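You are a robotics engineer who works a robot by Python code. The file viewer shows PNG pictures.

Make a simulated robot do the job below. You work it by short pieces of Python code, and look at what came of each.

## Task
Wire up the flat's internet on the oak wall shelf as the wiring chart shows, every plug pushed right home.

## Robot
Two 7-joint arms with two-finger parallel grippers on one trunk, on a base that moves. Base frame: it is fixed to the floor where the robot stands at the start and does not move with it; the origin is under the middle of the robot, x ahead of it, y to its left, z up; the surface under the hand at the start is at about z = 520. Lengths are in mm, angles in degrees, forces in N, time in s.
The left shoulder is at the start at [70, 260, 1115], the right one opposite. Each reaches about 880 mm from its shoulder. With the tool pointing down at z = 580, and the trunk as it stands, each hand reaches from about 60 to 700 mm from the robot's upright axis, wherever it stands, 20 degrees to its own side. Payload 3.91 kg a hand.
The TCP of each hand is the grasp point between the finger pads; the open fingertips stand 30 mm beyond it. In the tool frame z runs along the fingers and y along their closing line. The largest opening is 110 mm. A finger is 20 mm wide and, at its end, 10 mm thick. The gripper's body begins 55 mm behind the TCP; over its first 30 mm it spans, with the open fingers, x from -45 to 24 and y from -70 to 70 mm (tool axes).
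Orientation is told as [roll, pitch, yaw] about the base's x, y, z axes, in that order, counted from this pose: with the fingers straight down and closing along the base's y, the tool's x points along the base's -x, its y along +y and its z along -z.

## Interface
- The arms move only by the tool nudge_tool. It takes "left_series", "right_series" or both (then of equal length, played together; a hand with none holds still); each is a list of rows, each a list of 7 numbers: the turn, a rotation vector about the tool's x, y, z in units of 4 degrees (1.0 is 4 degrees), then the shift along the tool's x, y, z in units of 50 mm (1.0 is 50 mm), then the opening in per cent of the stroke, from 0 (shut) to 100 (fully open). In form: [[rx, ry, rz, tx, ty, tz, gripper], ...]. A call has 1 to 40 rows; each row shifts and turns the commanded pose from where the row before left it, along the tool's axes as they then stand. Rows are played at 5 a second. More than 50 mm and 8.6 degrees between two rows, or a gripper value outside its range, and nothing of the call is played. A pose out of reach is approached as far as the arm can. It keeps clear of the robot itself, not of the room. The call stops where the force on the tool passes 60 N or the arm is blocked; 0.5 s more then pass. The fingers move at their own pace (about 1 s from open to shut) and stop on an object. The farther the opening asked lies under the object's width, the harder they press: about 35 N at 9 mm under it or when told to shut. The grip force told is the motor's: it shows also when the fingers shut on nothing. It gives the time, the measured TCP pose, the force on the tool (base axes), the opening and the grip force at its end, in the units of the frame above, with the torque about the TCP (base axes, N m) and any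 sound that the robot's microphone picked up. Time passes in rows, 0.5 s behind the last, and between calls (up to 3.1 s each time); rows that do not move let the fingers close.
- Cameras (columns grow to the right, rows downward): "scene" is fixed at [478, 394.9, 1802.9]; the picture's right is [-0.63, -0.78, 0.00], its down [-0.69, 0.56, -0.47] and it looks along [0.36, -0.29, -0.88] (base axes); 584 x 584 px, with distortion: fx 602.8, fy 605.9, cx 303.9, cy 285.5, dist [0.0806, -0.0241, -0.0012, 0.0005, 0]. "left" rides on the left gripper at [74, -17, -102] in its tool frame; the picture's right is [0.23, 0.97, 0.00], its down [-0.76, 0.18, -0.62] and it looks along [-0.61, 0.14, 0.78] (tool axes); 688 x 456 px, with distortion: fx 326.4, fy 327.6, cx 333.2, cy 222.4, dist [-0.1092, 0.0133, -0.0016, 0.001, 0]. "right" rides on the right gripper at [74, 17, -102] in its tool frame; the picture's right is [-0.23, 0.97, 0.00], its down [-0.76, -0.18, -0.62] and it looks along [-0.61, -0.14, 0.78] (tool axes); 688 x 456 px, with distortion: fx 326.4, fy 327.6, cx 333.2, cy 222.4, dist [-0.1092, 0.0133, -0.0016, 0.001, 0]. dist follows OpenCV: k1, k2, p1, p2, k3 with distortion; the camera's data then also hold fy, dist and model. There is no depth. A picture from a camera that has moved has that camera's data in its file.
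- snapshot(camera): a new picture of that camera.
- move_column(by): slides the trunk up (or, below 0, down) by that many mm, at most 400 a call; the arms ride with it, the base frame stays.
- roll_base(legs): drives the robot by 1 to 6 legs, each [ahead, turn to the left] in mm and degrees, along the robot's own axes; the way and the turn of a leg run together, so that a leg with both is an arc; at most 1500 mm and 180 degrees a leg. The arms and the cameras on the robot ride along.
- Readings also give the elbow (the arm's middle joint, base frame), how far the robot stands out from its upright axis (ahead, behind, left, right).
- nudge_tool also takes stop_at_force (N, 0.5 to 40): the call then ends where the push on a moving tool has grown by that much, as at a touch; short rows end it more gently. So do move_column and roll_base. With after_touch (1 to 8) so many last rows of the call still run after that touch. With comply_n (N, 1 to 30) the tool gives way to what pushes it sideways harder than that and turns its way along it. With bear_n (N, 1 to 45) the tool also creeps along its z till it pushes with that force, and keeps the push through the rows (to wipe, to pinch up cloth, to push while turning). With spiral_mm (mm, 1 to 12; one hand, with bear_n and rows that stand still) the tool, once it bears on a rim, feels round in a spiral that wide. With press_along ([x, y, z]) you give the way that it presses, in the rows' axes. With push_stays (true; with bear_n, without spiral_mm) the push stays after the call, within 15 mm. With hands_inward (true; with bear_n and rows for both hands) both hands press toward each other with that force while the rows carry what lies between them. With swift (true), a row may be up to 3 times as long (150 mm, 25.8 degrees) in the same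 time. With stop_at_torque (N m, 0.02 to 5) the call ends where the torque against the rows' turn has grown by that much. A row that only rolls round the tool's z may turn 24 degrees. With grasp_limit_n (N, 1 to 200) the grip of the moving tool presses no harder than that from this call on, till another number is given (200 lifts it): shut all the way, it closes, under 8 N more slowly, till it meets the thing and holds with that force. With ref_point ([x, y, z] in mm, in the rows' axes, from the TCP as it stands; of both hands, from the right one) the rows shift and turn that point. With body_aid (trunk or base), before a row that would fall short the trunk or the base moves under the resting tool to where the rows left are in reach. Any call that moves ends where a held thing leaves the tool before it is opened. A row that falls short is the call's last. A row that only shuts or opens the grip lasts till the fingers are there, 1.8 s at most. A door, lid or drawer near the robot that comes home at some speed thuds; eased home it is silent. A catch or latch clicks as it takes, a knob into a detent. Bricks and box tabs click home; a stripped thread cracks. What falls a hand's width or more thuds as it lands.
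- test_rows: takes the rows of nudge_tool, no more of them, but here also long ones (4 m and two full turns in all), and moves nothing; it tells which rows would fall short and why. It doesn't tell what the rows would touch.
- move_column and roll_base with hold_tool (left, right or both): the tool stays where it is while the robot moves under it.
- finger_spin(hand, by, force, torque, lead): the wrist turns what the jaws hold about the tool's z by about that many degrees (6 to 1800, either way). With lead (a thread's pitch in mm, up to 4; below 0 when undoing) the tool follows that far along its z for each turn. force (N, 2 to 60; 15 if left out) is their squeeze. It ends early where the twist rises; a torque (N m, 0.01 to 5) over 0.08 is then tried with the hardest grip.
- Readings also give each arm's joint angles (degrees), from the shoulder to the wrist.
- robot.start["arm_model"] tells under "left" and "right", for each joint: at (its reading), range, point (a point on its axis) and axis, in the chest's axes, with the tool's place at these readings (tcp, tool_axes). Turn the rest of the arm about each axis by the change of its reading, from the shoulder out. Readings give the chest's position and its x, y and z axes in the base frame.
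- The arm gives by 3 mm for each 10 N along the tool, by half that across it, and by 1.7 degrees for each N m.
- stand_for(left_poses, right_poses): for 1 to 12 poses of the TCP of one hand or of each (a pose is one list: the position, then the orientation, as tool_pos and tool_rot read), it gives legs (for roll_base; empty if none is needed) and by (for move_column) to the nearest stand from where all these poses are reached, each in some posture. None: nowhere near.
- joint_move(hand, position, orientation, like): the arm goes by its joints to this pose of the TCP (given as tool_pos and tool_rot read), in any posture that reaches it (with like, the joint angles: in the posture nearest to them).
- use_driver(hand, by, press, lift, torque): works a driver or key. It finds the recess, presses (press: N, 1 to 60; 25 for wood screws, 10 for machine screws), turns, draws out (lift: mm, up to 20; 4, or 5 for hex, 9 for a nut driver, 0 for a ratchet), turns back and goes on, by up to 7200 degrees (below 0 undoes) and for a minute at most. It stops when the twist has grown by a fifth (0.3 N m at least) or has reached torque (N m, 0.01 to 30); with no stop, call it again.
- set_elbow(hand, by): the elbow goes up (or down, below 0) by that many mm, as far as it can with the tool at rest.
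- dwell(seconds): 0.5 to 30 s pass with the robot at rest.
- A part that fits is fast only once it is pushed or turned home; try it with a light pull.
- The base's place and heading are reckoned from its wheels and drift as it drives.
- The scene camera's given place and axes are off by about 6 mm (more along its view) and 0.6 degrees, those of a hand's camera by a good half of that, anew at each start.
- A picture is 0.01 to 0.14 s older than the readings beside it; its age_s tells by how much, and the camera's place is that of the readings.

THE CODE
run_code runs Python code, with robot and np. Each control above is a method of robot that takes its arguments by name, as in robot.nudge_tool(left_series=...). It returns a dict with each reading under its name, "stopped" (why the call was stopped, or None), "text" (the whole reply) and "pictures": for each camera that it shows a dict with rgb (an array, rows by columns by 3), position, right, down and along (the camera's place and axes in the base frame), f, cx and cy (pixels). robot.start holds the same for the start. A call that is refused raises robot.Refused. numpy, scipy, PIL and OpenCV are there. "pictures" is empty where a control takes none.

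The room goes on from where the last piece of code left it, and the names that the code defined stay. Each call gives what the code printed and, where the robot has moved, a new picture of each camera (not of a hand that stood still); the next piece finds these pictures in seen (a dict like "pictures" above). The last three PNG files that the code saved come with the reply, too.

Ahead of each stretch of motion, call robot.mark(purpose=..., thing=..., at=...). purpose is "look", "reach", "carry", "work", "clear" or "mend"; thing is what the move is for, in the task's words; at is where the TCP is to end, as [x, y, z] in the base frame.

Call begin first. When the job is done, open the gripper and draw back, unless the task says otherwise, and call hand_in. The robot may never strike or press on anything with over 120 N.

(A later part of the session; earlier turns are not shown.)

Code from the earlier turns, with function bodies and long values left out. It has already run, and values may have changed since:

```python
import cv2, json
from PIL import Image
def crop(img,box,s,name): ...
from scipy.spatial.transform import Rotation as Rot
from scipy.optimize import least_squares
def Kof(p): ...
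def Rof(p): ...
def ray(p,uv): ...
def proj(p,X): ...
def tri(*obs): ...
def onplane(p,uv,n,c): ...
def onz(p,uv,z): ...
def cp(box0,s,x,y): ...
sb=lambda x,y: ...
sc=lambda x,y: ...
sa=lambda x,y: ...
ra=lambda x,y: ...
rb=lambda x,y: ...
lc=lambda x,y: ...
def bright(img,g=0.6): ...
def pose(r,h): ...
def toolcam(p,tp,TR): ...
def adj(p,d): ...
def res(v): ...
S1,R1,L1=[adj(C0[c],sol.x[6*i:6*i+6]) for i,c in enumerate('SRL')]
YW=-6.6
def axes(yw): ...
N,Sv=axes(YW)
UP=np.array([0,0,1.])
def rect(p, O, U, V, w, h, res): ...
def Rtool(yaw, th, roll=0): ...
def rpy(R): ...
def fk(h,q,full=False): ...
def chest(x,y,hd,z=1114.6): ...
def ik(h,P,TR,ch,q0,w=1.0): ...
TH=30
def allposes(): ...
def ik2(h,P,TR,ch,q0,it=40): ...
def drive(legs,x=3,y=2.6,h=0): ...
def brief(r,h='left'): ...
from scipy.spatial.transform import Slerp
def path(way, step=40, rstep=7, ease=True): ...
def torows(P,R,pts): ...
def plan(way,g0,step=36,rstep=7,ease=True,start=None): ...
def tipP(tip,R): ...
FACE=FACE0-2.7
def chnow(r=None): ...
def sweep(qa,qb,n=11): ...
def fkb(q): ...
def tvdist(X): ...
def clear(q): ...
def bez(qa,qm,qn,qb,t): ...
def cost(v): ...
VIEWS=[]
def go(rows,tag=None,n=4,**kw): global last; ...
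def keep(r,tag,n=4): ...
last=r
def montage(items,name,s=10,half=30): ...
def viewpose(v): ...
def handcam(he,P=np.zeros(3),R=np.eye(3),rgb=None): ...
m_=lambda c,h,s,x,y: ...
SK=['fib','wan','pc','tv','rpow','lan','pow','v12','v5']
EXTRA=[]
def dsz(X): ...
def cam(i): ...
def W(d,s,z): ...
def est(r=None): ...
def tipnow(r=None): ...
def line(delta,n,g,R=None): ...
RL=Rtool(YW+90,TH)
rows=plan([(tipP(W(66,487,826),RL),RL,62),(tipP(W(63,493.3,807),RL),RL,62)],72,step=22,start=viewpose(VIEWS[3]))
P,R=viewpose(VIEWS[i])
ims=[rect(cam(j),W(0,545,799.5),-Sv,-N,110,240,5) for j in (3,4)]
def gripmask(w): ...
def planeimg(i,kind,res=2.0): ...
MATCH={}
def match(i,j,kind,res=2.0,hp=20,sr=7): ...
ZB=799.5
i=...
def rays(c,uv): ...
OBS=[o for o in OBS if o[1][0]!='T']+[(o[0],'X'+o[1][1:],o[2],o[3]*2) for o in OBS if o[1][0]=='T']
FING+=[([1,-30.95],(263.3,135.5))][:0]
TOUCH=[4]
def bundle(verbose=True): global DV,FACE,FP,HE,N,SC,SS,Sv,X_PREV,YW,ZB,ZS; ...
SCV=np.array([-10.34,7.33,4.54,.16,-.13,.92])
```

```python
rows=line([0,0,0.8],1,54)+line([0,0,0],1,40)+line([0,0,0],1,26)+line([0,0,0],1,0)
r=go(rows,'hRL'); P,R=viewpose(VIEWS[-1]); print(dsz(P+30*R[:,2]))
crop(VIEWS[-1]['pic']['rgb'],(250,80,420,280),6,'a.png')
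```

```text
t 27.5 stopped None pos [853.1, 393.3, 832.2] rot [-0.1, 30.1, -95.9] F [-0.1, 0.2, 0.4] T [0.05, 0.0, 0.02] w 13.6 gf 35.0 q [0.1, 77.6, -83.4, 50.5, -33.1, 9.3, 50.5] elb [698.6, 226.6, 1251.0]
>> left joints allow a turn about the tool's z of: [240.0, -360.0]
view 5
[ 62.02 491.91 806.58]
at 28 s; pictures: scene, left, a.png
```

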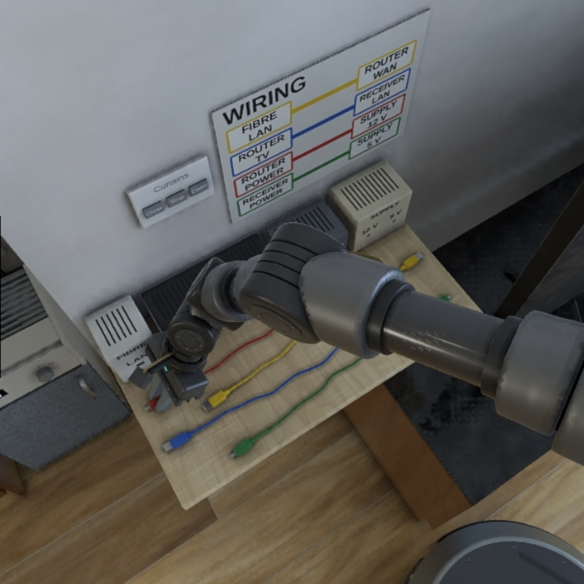

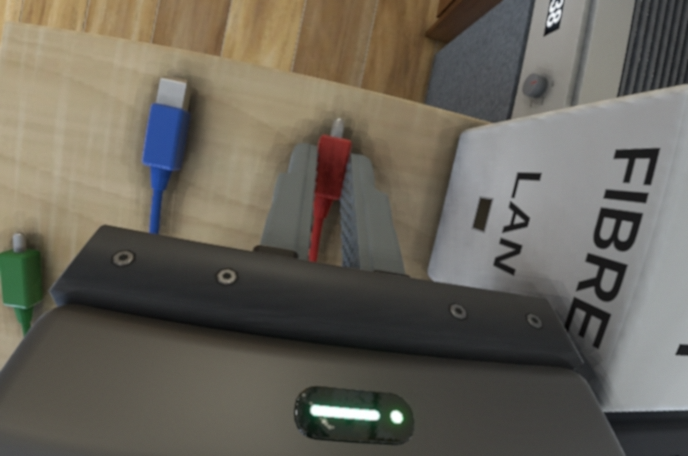

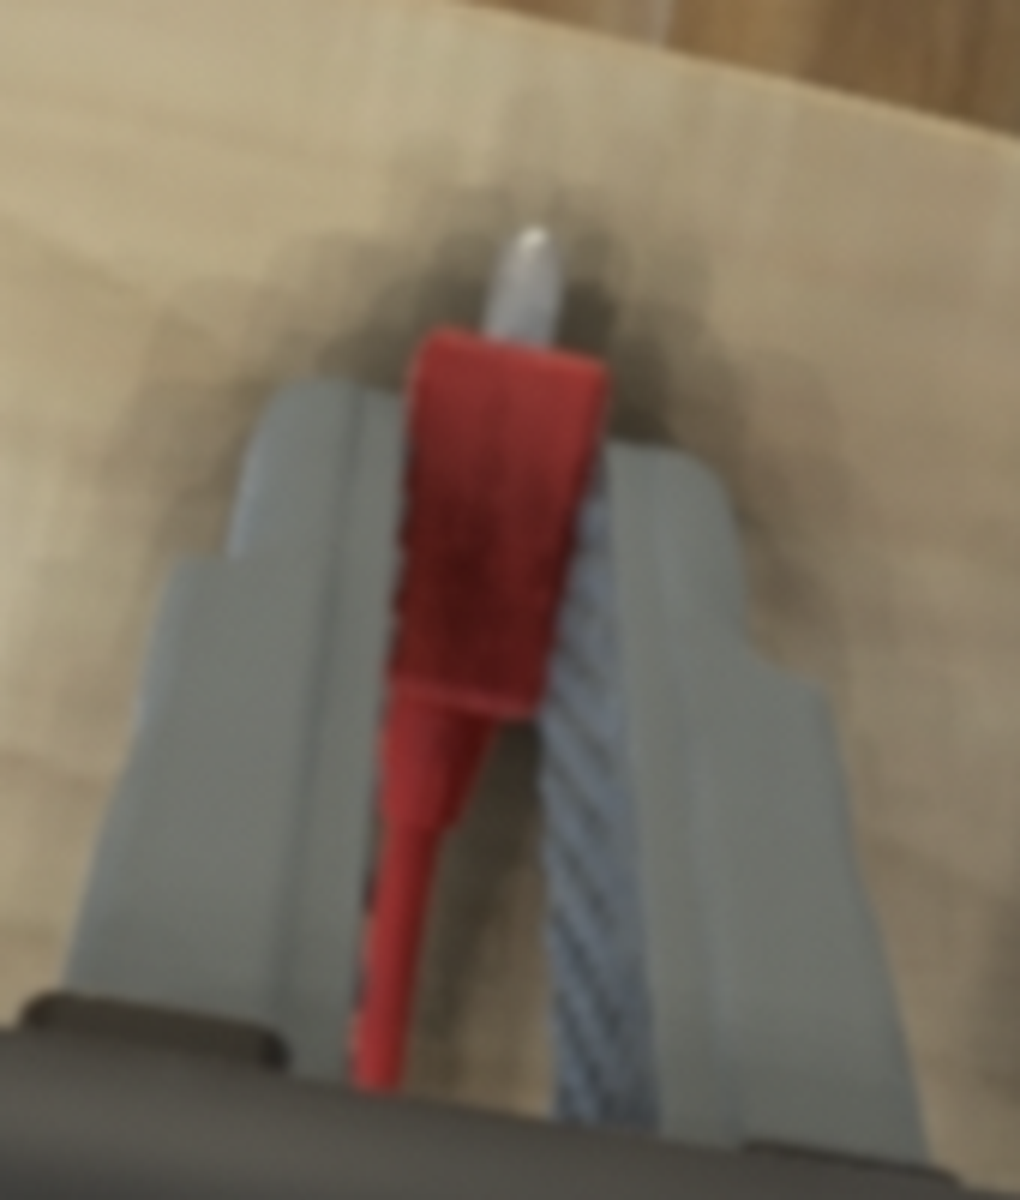

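```python
AX=np.array([np.cos(np.radians(TH)),0,np.sin(np.radians(TH))]); UPT=np.array([np.sin(np.radians(TH)),0,-np.cos(np.radians(TH))]); TIP=np.array([0,0,30.])
def inhand(uv,h=0.0):
    X=onplane(handcam(HE),uv,UPT,UPT@TIP+h)-TIP; return np.array([X@AX,X[1]])
b5=lambda x,y:cp((250,80),6,x,y)
print('nose',inhand(b5(536,224)),'nose base',inhand(b5(521,335)),'front',inhand(b5(432,328),6),inhand(b5(610,365),6),'rear',inhand(b5(392,690),6),inhand(b5(540,718),6),'relief end',inhand(b5(420,822)))
RI=Rtool(YW,TH)
def T(d,s,z,yaw,g=0,th=TH,roll=0):
    R=Rtool(YW+yaw,th,roll); return (tipP(W(d,s,z),R),R,g)
way=[T(68,484,832,78),T(88,410,858,35),T(72,290,850,4),T(34.5,SS['rpow'],837.7,0)]
rows=plan(way,0,step=30,start=viewpose(VIEWS[-1])); print(len(rows),robot.test_rows(left_series=rows)['text'])
robot.mark(purpose='carry',thing='red plug to ROUTER POWER',at=[float(v) for v in way[-1][0]])
r=go(rows,'pRP'); P,R=viewpose(VIEWS[-1]); print(dsz(P+30*R[:,2]))
crop(bright(VIEWS[-1]['pic']['rgb']),(250,30,420,230),6,'a.png')
```

```text
nose [23.6  -0.18] nose base [15.12  0.36] front [13.52 -6.82] [13.65  6.78] rear [-13.3  -4.6] [-13.26   6.91] relief end [-23.57  -0.01]
17 every row is in reach
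t 31.3 stopped None pos [840.2, 148.2, 863.6] rot [0.0, 29.8, 174.5] F [-0.5, 0.6, -0.1] T [0.0, -0.02, -0.01] w 13.6 gf 34.6 q [-0.6, 89.8, -75.2, 94.5, 0.1, -31.2, -29.8] elb [713.3, 226.8, 1328.6]
>> left joints allow a turn about the tool's z of: [140.0, -200.0]
view 6
[ 35.57 231.59 838.55]
at 31 s; pictures: scene, left, a.png
```

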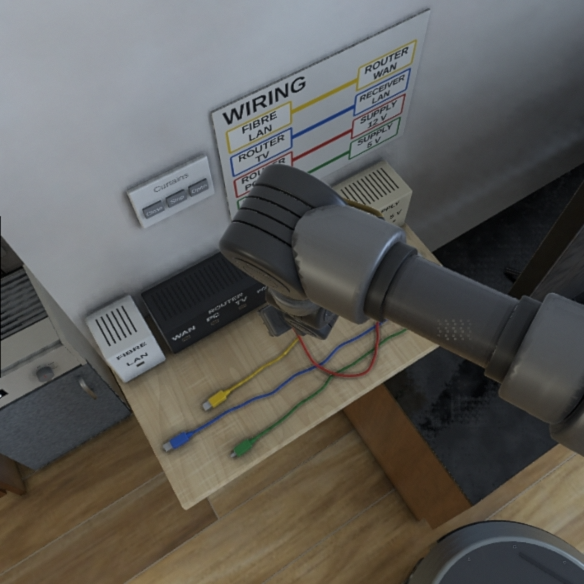

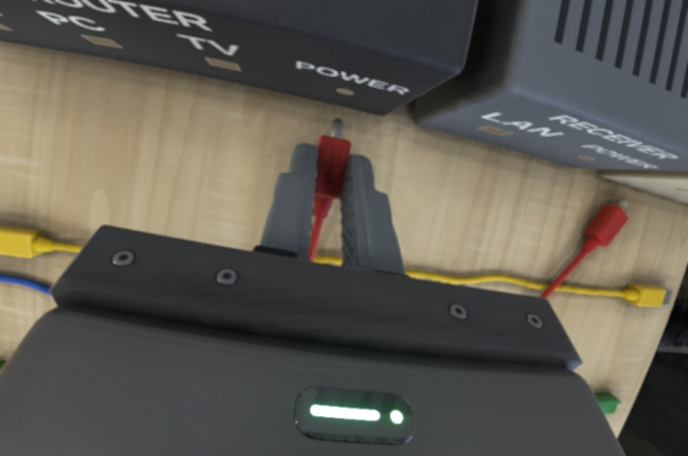

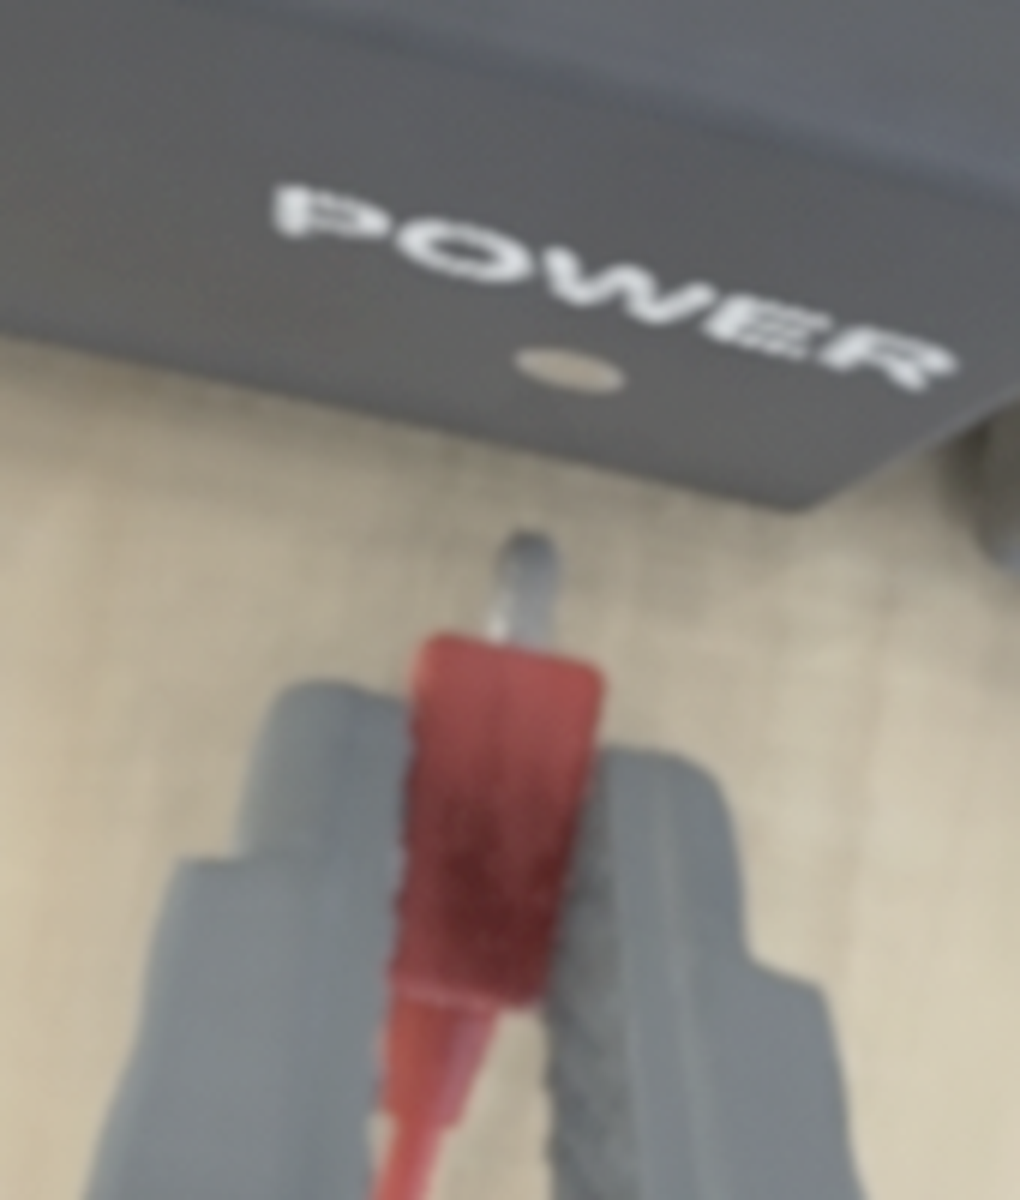

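```python
im=bright(VIEWS[6]['pic']['rgb'])
montage([(im,(101,42)),(im,(223,63)),(im,(495,131)),(im,(586,157))],'a.png',s=10,half=30)
OBS.append((6,'rpow',cp((250,30),6,570,370),.3))
for i,j in((4,5),(1,6),(2,6),(3,6)):
    for k in 'PF': match(i,j,k)
bundle(2)
ims=[bright(rect(cam(i),W(0,420,900),-Sv,-UP,400,115,3.5)) for i in (1,2,6)]
Image.fromarray(np.vstack(ims)).save('b.png')
```

```text
4 5 P 18 [-0.47 -0.53]
4 5 F 11 [ 0.05 -1.46]
1 6 P 1 [-1.48 -2.66]
1 6 F 17 [-2.31 -1.79]
2 6 P 2 [-1.29 -1.18]
2 6 F 10 [ 0.32 -2.69]
6 rpow [ 0.1  -0.72]
  m 3 4 P 13 rms px 0.06
  m 3 4 F 11 rms px 0.11
  m 4 5 P 18 rms px 0.05
  m 4 5 F 11 rms px 0.08
  m 1 6 P 1 rms px 1.17
  m 1 6 F 17 rms px 0.19
  m 2 6 P 2 rms px 0.34
  m 2 6 F 10 rms px 0.19
touch 4 2.7877416095288936
cost 42.0664098269543 n 218
he [ 0.02  1.47 -2.97 -0.09 -0.28 -0.08] [0.3  0.26 0.56 0.07 0.1  0.08]
yw,face,zs,zb,hw,tz [ -5.65 872.37 837.77 797.37   9.69  29.78] [0.08 0.62 0.86 0.92 0.11 0.46]
{'fib': 485.3, 'wan': 398.8, 'pc': 343.0, 'tv': 286.9, 'rpow': 230.8, 'lan': 152.9, 'pow': 92.5, 'v12': 11.3, 'v5': -48.7}
0 [-0.2  -0.15 -0.11 -0.04  0.06 -0.  ]
1 [ 0.14  0.97 -0.03 -0.06 -0.05  0.13]
2 [ 0.24  0.03  0.49  0.04 -0.03 -0.03]
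3 [-0.23 -0.67 -0.33  0.    0.01 -0.05]
4 [ 0.69  0.44  0.32  0.01  0.01 -0.01]
5 [-0.32 -0.06 -0.2  -0.04 -0.    0.07]
6 [-0.21 -0.39 -0.12  0.01 -0.04 -0.02]
at 31 s; pictures: a.png, b.png
```

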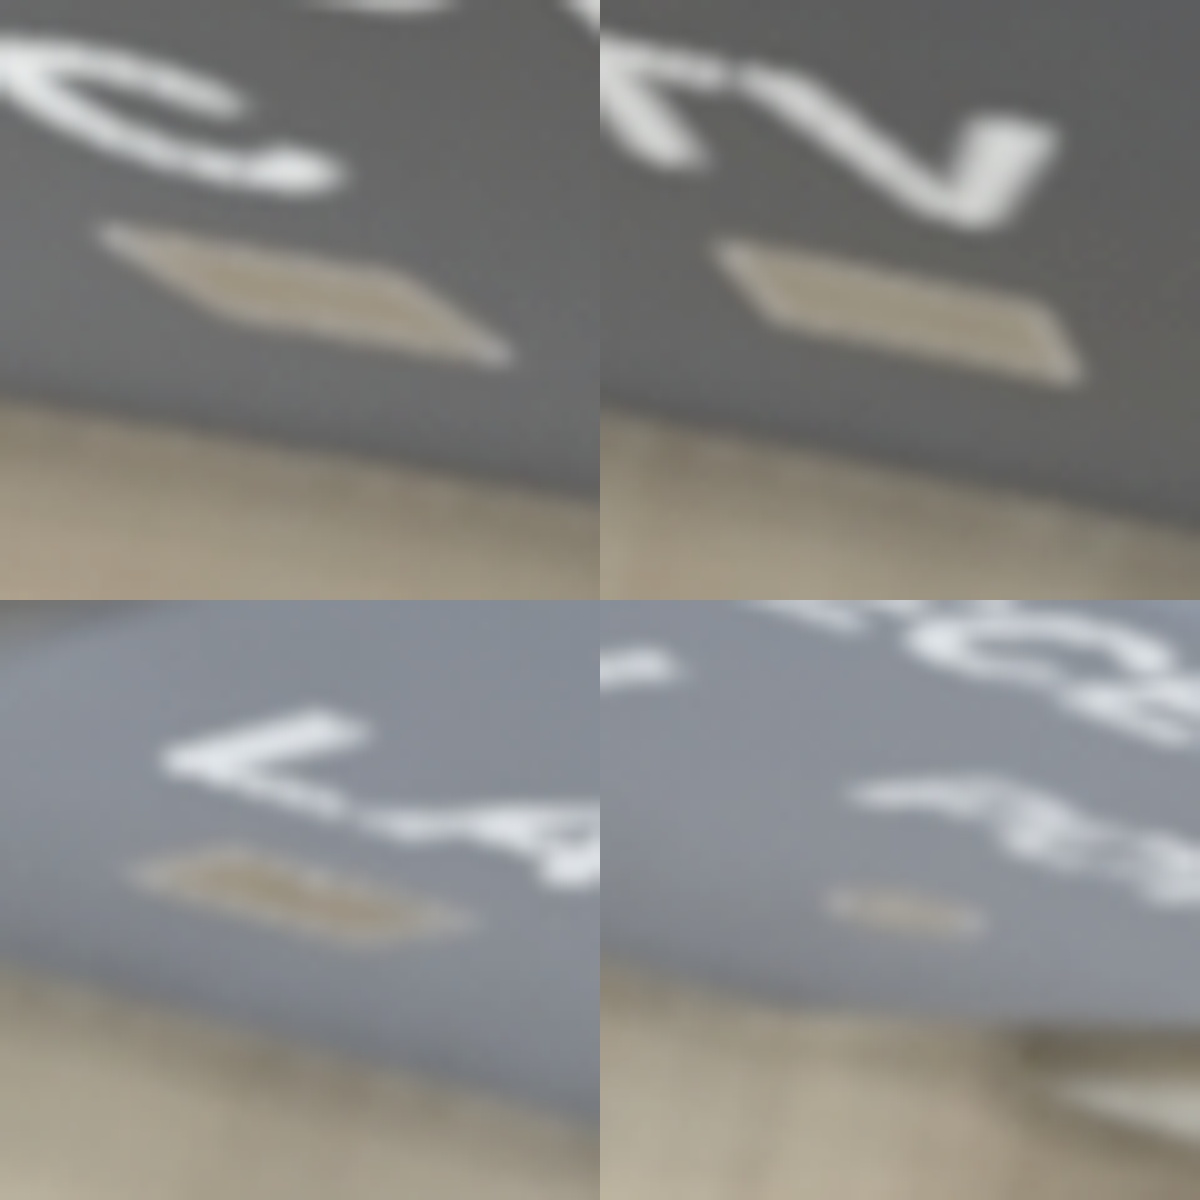

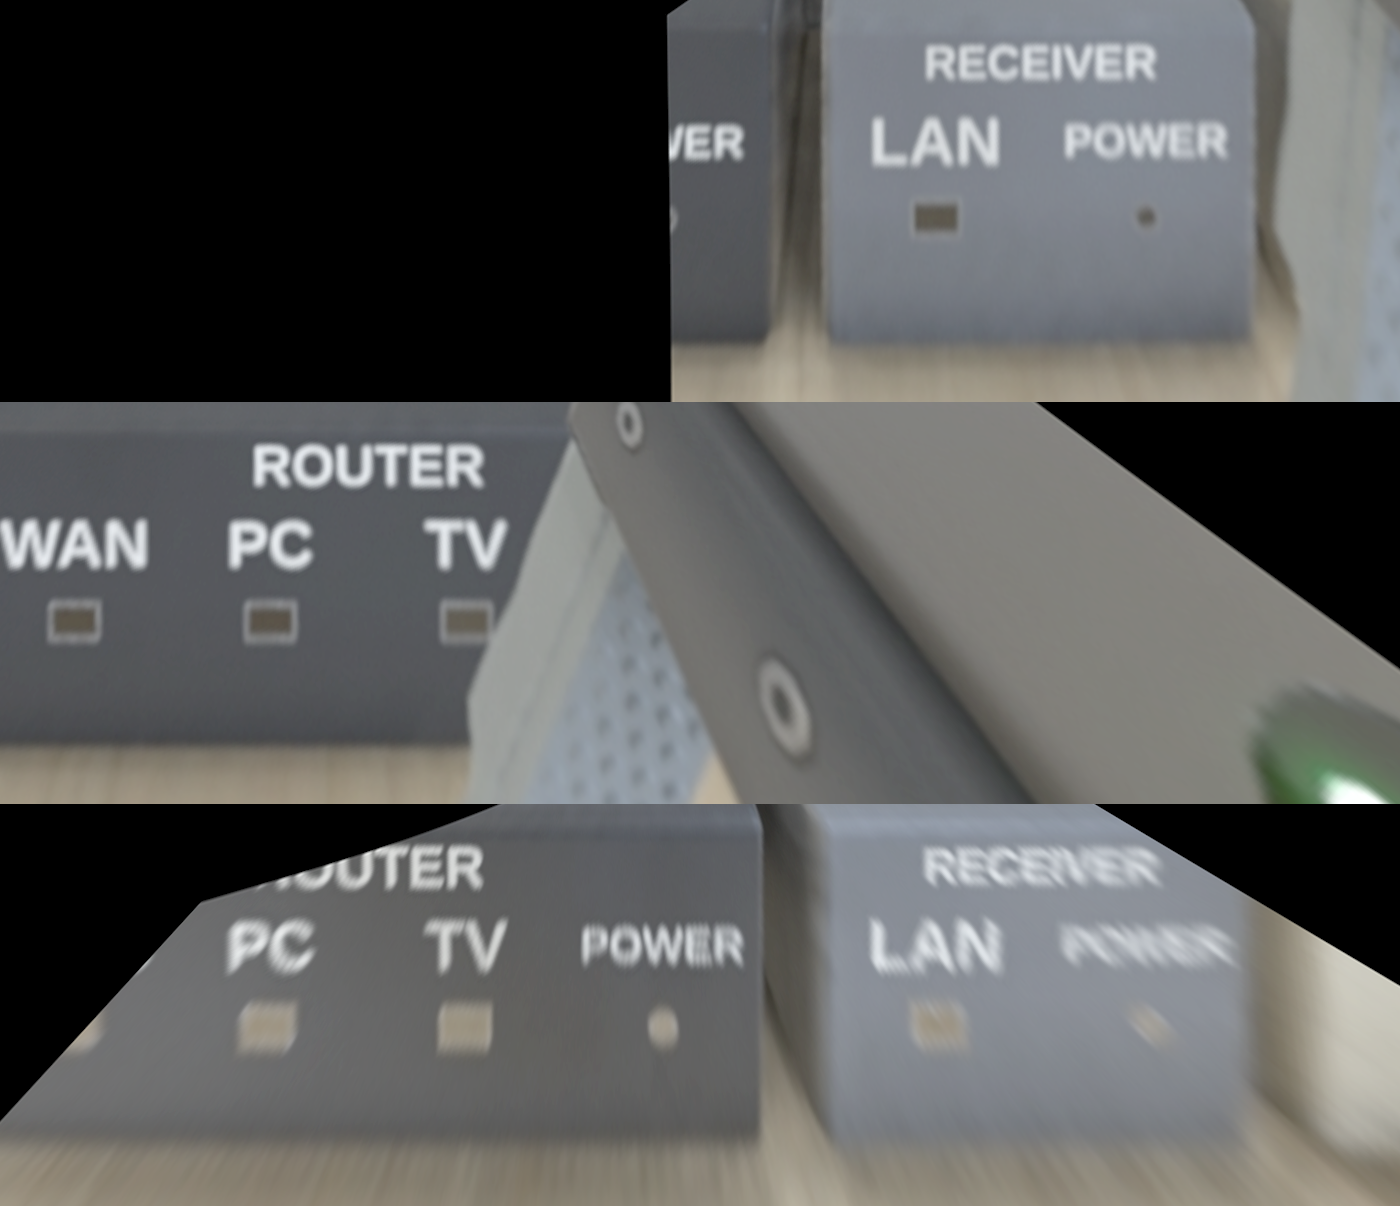

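```python
OBS+=[(6,'pc',m_((101,42),30,10,305,295),.5),(6,'tv',m_((223,63),30,10,298,313),.4),(6,'lan',m_((495,131),30,10,303,298),.5),(6,'pow',m_((586,157),30,10,305,313),.5)]
bundle(1)
def tpose(i):
    P,R=viewpose(VIEWS[i]); d=DV.get(i,np.zeros(6)); return P+d[:3],Rot.from_rotvec(np.radians(d[3:])).as_matrix()@R
for i in (4,5,6):
    P,R=tpose(i); print(i,dsz(P+30*R[:,2]),'axis',R@AX)
HOFF=-2.0
b6=lambda x,y:cp((250,30),6,x,y)
nose=inhand(b6(533,528),HOFF); print('nose',nose,inhand(b6(520,635),HOFF))
P,R=tpose(6); X=P+R@(TIP+AX*nose[0]+UPT*HOFF+np.array([0,nose[1],0])); print('nose dsz',dsz(X),'socket',dsz(onz(cam(6),b6(570,370),ZS)))
```

```text
cost 46.96013430814544 n 226
he [-0.1   1.5  -3.06 -0.09 -0.24 -0.07] [0.29 0.26 0.56 0.07 0.1  0.08]
yw,face,zs,zb,hw,tz [ -5.66 872.21 837.97 797.49   9.69  29.76] [0.08 0.61 0.85 0.92 0.11 0.47]
{'fib': 485.4, 'wan': 399.0, 'pc': 343.2, 'tv': 287.2, 'rpow': 231.0, 'lan': 152.9, 'pow': 92.7, 'v12': 11.5, 'v5': -48.5}
4 [ 62.32 491.77 805.26] axis [ 0.1   0.99 -0.  ]
5 [ 62.39 491.54 806.4 ] axis [0.1 1.  0. ]
6 [ 35.91 230.97 838.47] axis [ 1.  -0.1 -0. ]
nose [23.58 -0.2 ] [15.33  0.45]
nose dsz [ 12.34 231.22 836.42] socket [  0.3  231.   837.97]
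at 31 s; pictures: none, as the robot has not moved
```

```python
def fsz(r=None):
    F=np.array((r or last)['left_wrist_force']); return np.array([-F@N,F@Sv,F[2]])
robot.mark(purpose='work',thing='push the red plug into ROUTER POWER',at=[float(v) for v in T(13.6,231,840,0)[0]])
rows=line(N*8-Sv*0.2+UP*1.5,2,0)+line(N*15,10,0)
r=go(rows,'iRP',stop_at_force=7); P,R=viewpose(VIEWS[-1]); print(dsz(P+30*R[:,2]),fsz())
crop(bright(VIEWS[-1]['pic']['rgb']),(250,50,420,230),6,'a.png')
```

```text
t 33.2 stopped stopped in row 7 (left hand): the force on the tool changed by as much as was asked; the commanded pose now lies on the row's line, as far along as the tool got pos [852.1, 147.9, 865.8] rot [0.1, 29.8, 174.6] F [-0.4, -0.5, 0.2] T [0.01, -0.02, 0.02] w 13.6 gf 34.7 q [-0.1, 89.8, -74.5, 92.4, -1.0, -29.2, -29.7] elb [712.0, 225.6, 1329.6]
>> left joints allow a turn about the tool's z of: [140.0, -200.0]
>> stopped in row 7 (left hand): the force on the tool changed by as much as was asked; the commanded pose now lies on the row's line, as far along as the tool got
view 7
[ 23.55 231.31 839.62] [ 0.35 -0.54  0.2 ]
at 33 s; pictures: scene, left, a.png
```

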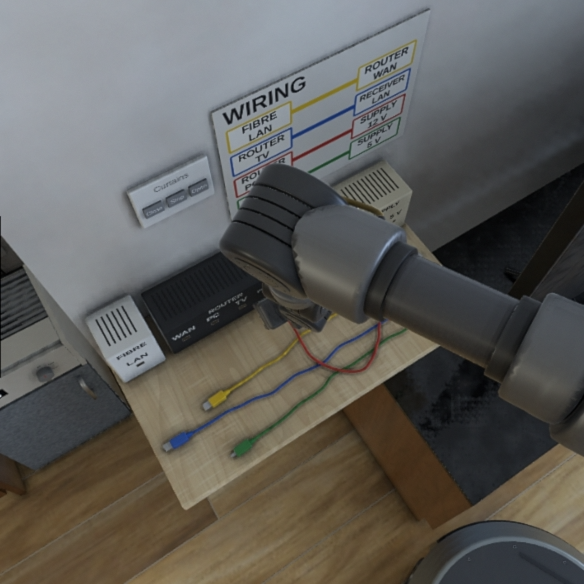

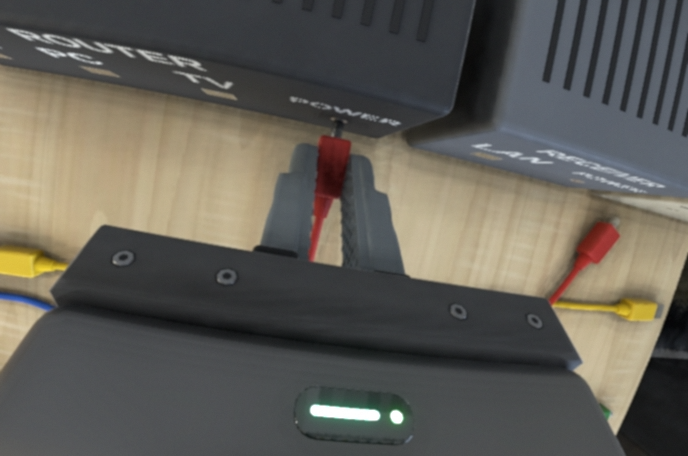

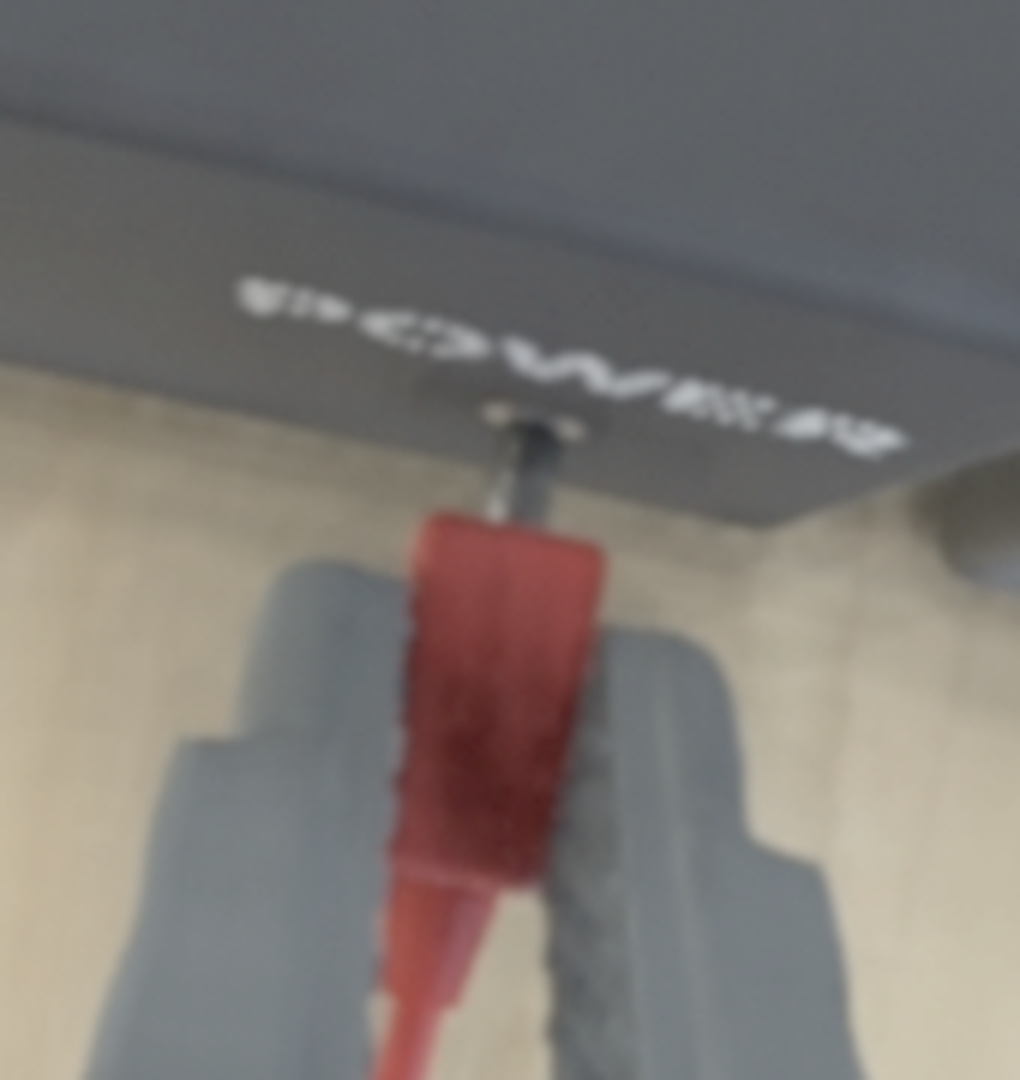

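```python
r=go(line(-UP*2.3,1,0))
R=est()[1]
r=go([[0,0,0,0,0,0,0]]*5,'sRP',bear_n=15,spiral_mm=4,press_along=[float(x) for x in R.T@N]); P,R=viewpose(VIEWS[-1]); print(dsz(P+30*R[:,2]),fsz())
crop(bright(VIEWS[-1]['pic']['rgb']),(250,50,420,230),6,'a.png')
```

```text
t 33.6 stopped None pos [851.8, 147.7, 865.3] rot [-0.1, 30.5, 174.6] F [0.9, 0.9, 5.6] T [0.02, -0.25, 0.06] w 13.6 gf 34.4 q [-0.1, 89.5, -74.5, 92.3, -0.9, -29.8, -29.8] elb [713.4, 225.5, 1331.2]
>> left joints allow a turn about the tool's z of: [140.0, -200.0]
t 36.9 stopped stopped in row 5 (left hand): it sank and bears again, or is held from two sides; the commanded pose is now the measured one pos [863.5, 146.4, 869.4] rot [1.0, 24.3, 174.3] F [-2.6, 0.4, 2.4] T [-0.05, -0.09, 0.06] w 13.6 gf 35.5 q [1.2, 90.6, -73.0, 88.2, -5.9, -18.9, -29.1] elb [713.0, 222.3, 1335.2]
>> left joints allow a turn about the tool's z of: [140.0, -200.0]
>> the left tool went since the first touch: [9.6, -0.1, 3.6]
>> heard: snap
>> stopped in row 5 (left hand): it sank and bears again, or is held from two sides; the commanded pose is now the measured one
view 8
[ 14.85 231.39 841.67] [2.63 0.14 2.4 ]
at 37 s; pictures: scene, left, a.png
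```

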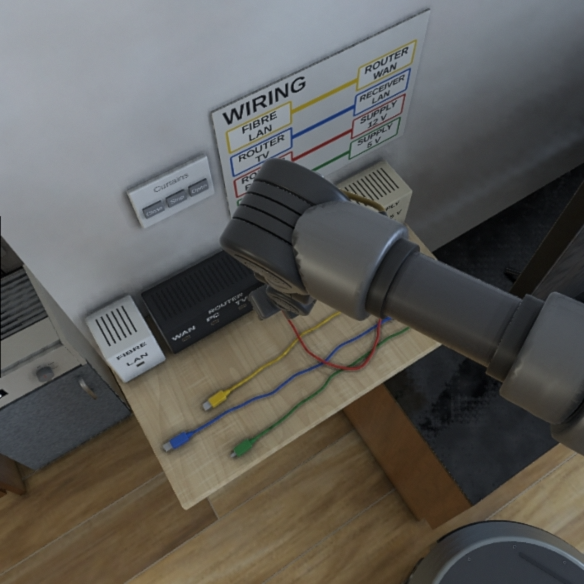

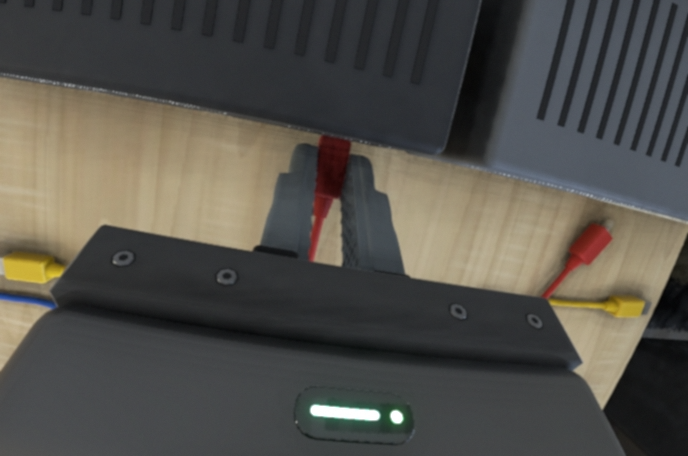

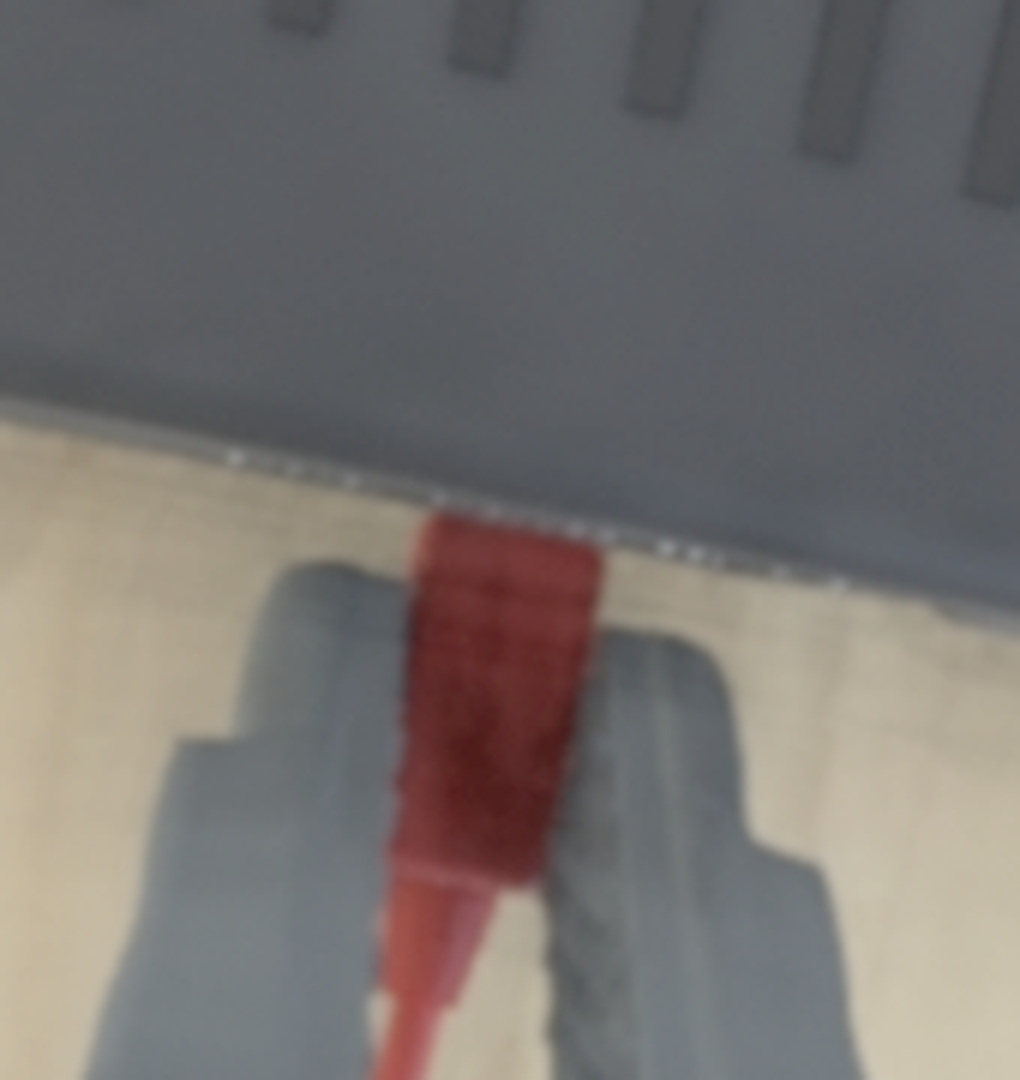

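```python
P,R=viewpose(VIEWS[8]); piv=P+R@(TIP+AX*15+UPT*-1.5)
RI=Rtool(YW,TH); P2=piv-RI@(TIP+AX*15+UPT*-1.5); print(dsz(piv),dsz(P2+30*RI[:,2]))
rows=torows(P,R,[(piv-Rk@(TIP+AX*15+UPT*-1.5),Rk,0) for Rk in Slerp([0,1],Rot.from_matrix([R,RI]))([.34,.67,1]).as_matrix()])+line(N*6,6,0,RI)
r=go(rows,'s2RP',stop_at_force=16); P,R=viewpose(VIEWS[-1]); print(dsz(P+30*R[:,2]),fsz())
crop(bright(VIEWS[-1]['pic']['rgb']),(250,50,420,230),6,'a.png')
```

```text
[  0.07 231.24 838.7 ] [ 15.07 231.24 840.2 ]
t 39.0 stopped None pos [861.4, 146.8, 866.2] rot [0.0, 29.3, 174.3] F [-11.2, 2.4, 3.4] T [0.03, 0.13, 0.01] w 13.6 gf 34.6 q [0.4, 89.4, -73.6, 89.8, -2.7, -26.3, -30.0] elb [712.9, 226.9, 1327.9]
>> left joints allow a turn about the tool's z of: [140.0, -200.0]
view 9
[ 14.53 231.2  840.04] [11.38  1.28  3.4 ]
at 39 s; pictures: scene, left, a.png
```

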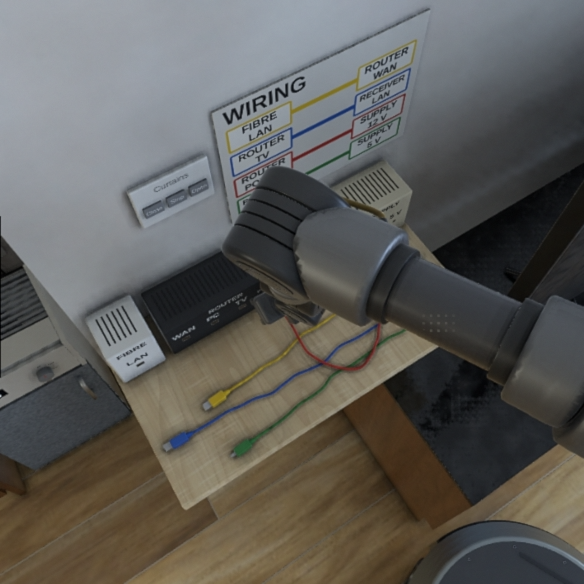

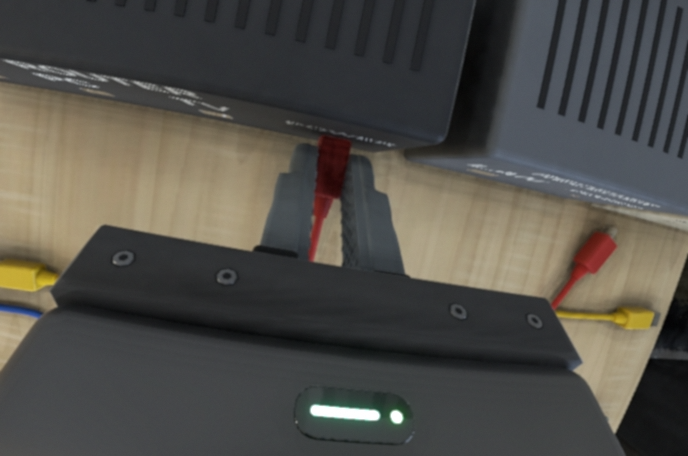

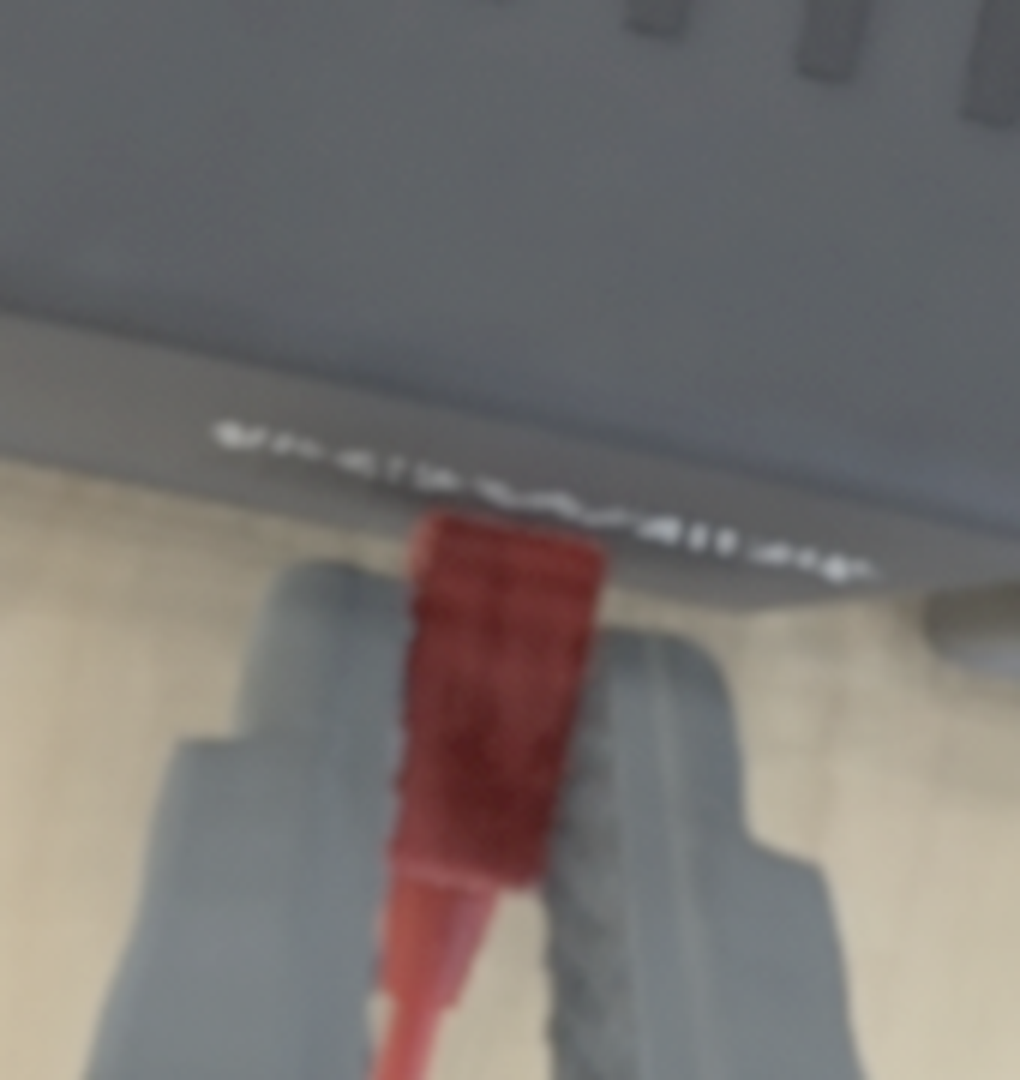

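```python
ZB=798.3; ZP=ZB+6
def top(c,s0,d0,w,h,res,z=None,grid=20):
    im=np.ascontiguousarray(rect(c,W(d0,s0,ZB+8 if z is None else z),-Sv,-N,w,h,res))
    if grid:
        for s in range(int(np.floor(s0/grid))*grid,int(s0-w),-grid):
            x=int(round((s0-s)*res)); cv2.line(im,(x,0),(x,10),(255,255,255),1); cv2.putText(im,str(s),(x-12,24),0,0.42,(255,255,255),1)
            for d in range(int(np.ceil(d0/grid))*grid,int(d0+h),grid): cv2.circle(im,(x,int(round((d-d0)*res))),1,(0,0,0),-1)
        for d in range(int(np.ceil(d0/grid))*grid,int(d0+h),grid):
            y=int(round((d-d0)*res)); cv2.line(im,(0,y),(10,y),(255,255,255),1); cv2.putText(im,str(d),(12,y+4),0,0.42,(255,255,255),1)
    return im
def scene(n=4):
    c=dict(SC); c['rgb']=np.mean([robot.snapshot(camera='scene')['pictures']['scene']['rgb'].astype(float) for i in range(n)],0).round().astype(np.uint8); return c
Image.fromarray(top(cam(9),130,-10,210,140,6)).save('a.png')
Image.fromarray(top(scene(),550,-30,660,320,2.3,grid=50)).save('b.png')
```

```text
at 39 s; pictures: a.png, b.png
```

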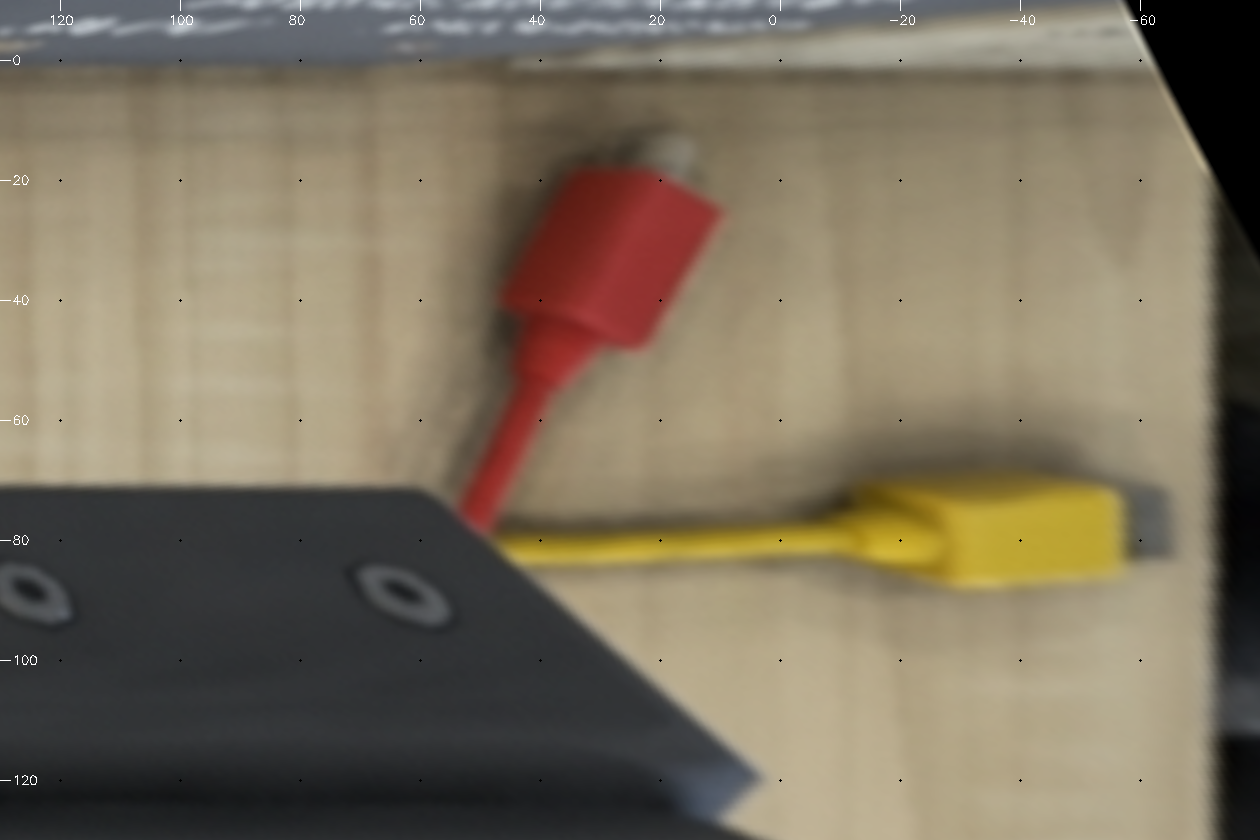

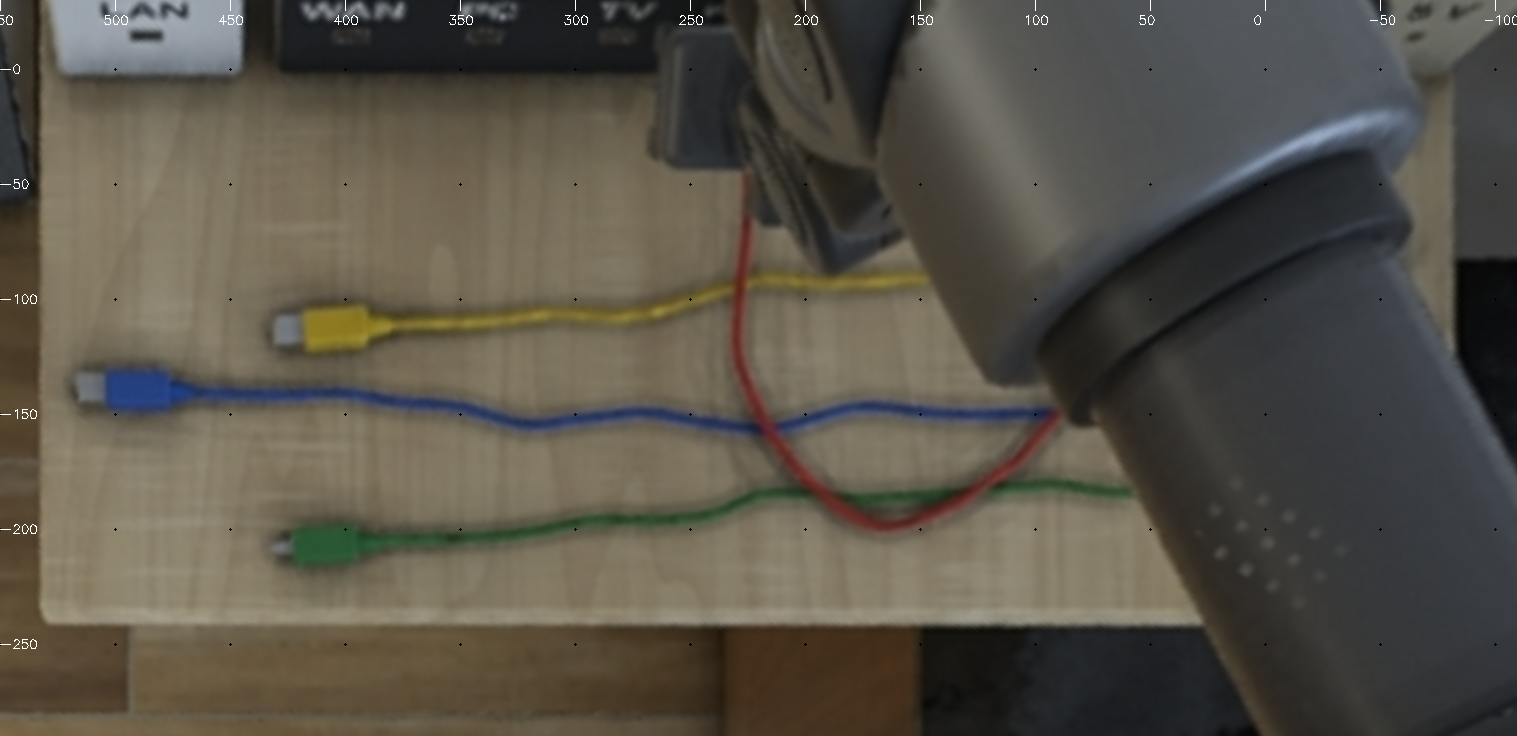

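```python
def release_then(way,back,g=32,step=32,cmd=None):
    # ease the push, open, then leave upward and follow the way
    P,R=viewpose(VIEWS[-1])
    rows=line(-N*back,1,0,R)+line([0,0,0],1,g,R)
    return rows+plan(way,g,step=step,start=(P,R))
robot.mark(purpose='clear',thing='red plug in ROUTER POWER',at=[float(v) for v in T(32,229,868,0)[0]])
way=[T(30,230,866,0,32),T(52,150,872,-14,34),T(45,35,836,-30,36)]
rows=release_then(way,5.3); print(len(rows),robot.test_rows(left_series=rows)['text'])
robot.mark(purpose='reach',thing='right plug of the red cable',at=[float(v) for v in T(32,27,805,-30)[0]])
r=go(rows,'aRR'); P,R=viewpose(VIEWS[-1]); print(dsz(P+30*R[:,2]),fsz())
Image.fromarray(top(cam(len(VIEWS)-1),90,-10,140,120,8,z=ZB+12)).save('a.png')
Image.fromarray(top(scene(),550,-30,660,320,2.3,grid=50)).save('b.png')
```

```text
12 every row is in reach
t 42.1 stopped None pos [817.3, -39.2, 859.6] rot [-0.8, 30.6, 144.0] F [-0.3, 0.3, 0.2] T [0.01, -0.09, -0.01] w 35.7 gf 0.0 q [11.1, 79.5, -62.0, 93.9, -12.6, -30.9, -62.5] elb [710.7, 197.1, 1269.5]
>> left joints allow a turn about the tool's z of: [110.0, -240.0]
view 10
[ 41.96  34.84 833.22] [0.33 0.27 0.2 ]
at 42 s; pictures: scene, left, a.png, b.png
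```

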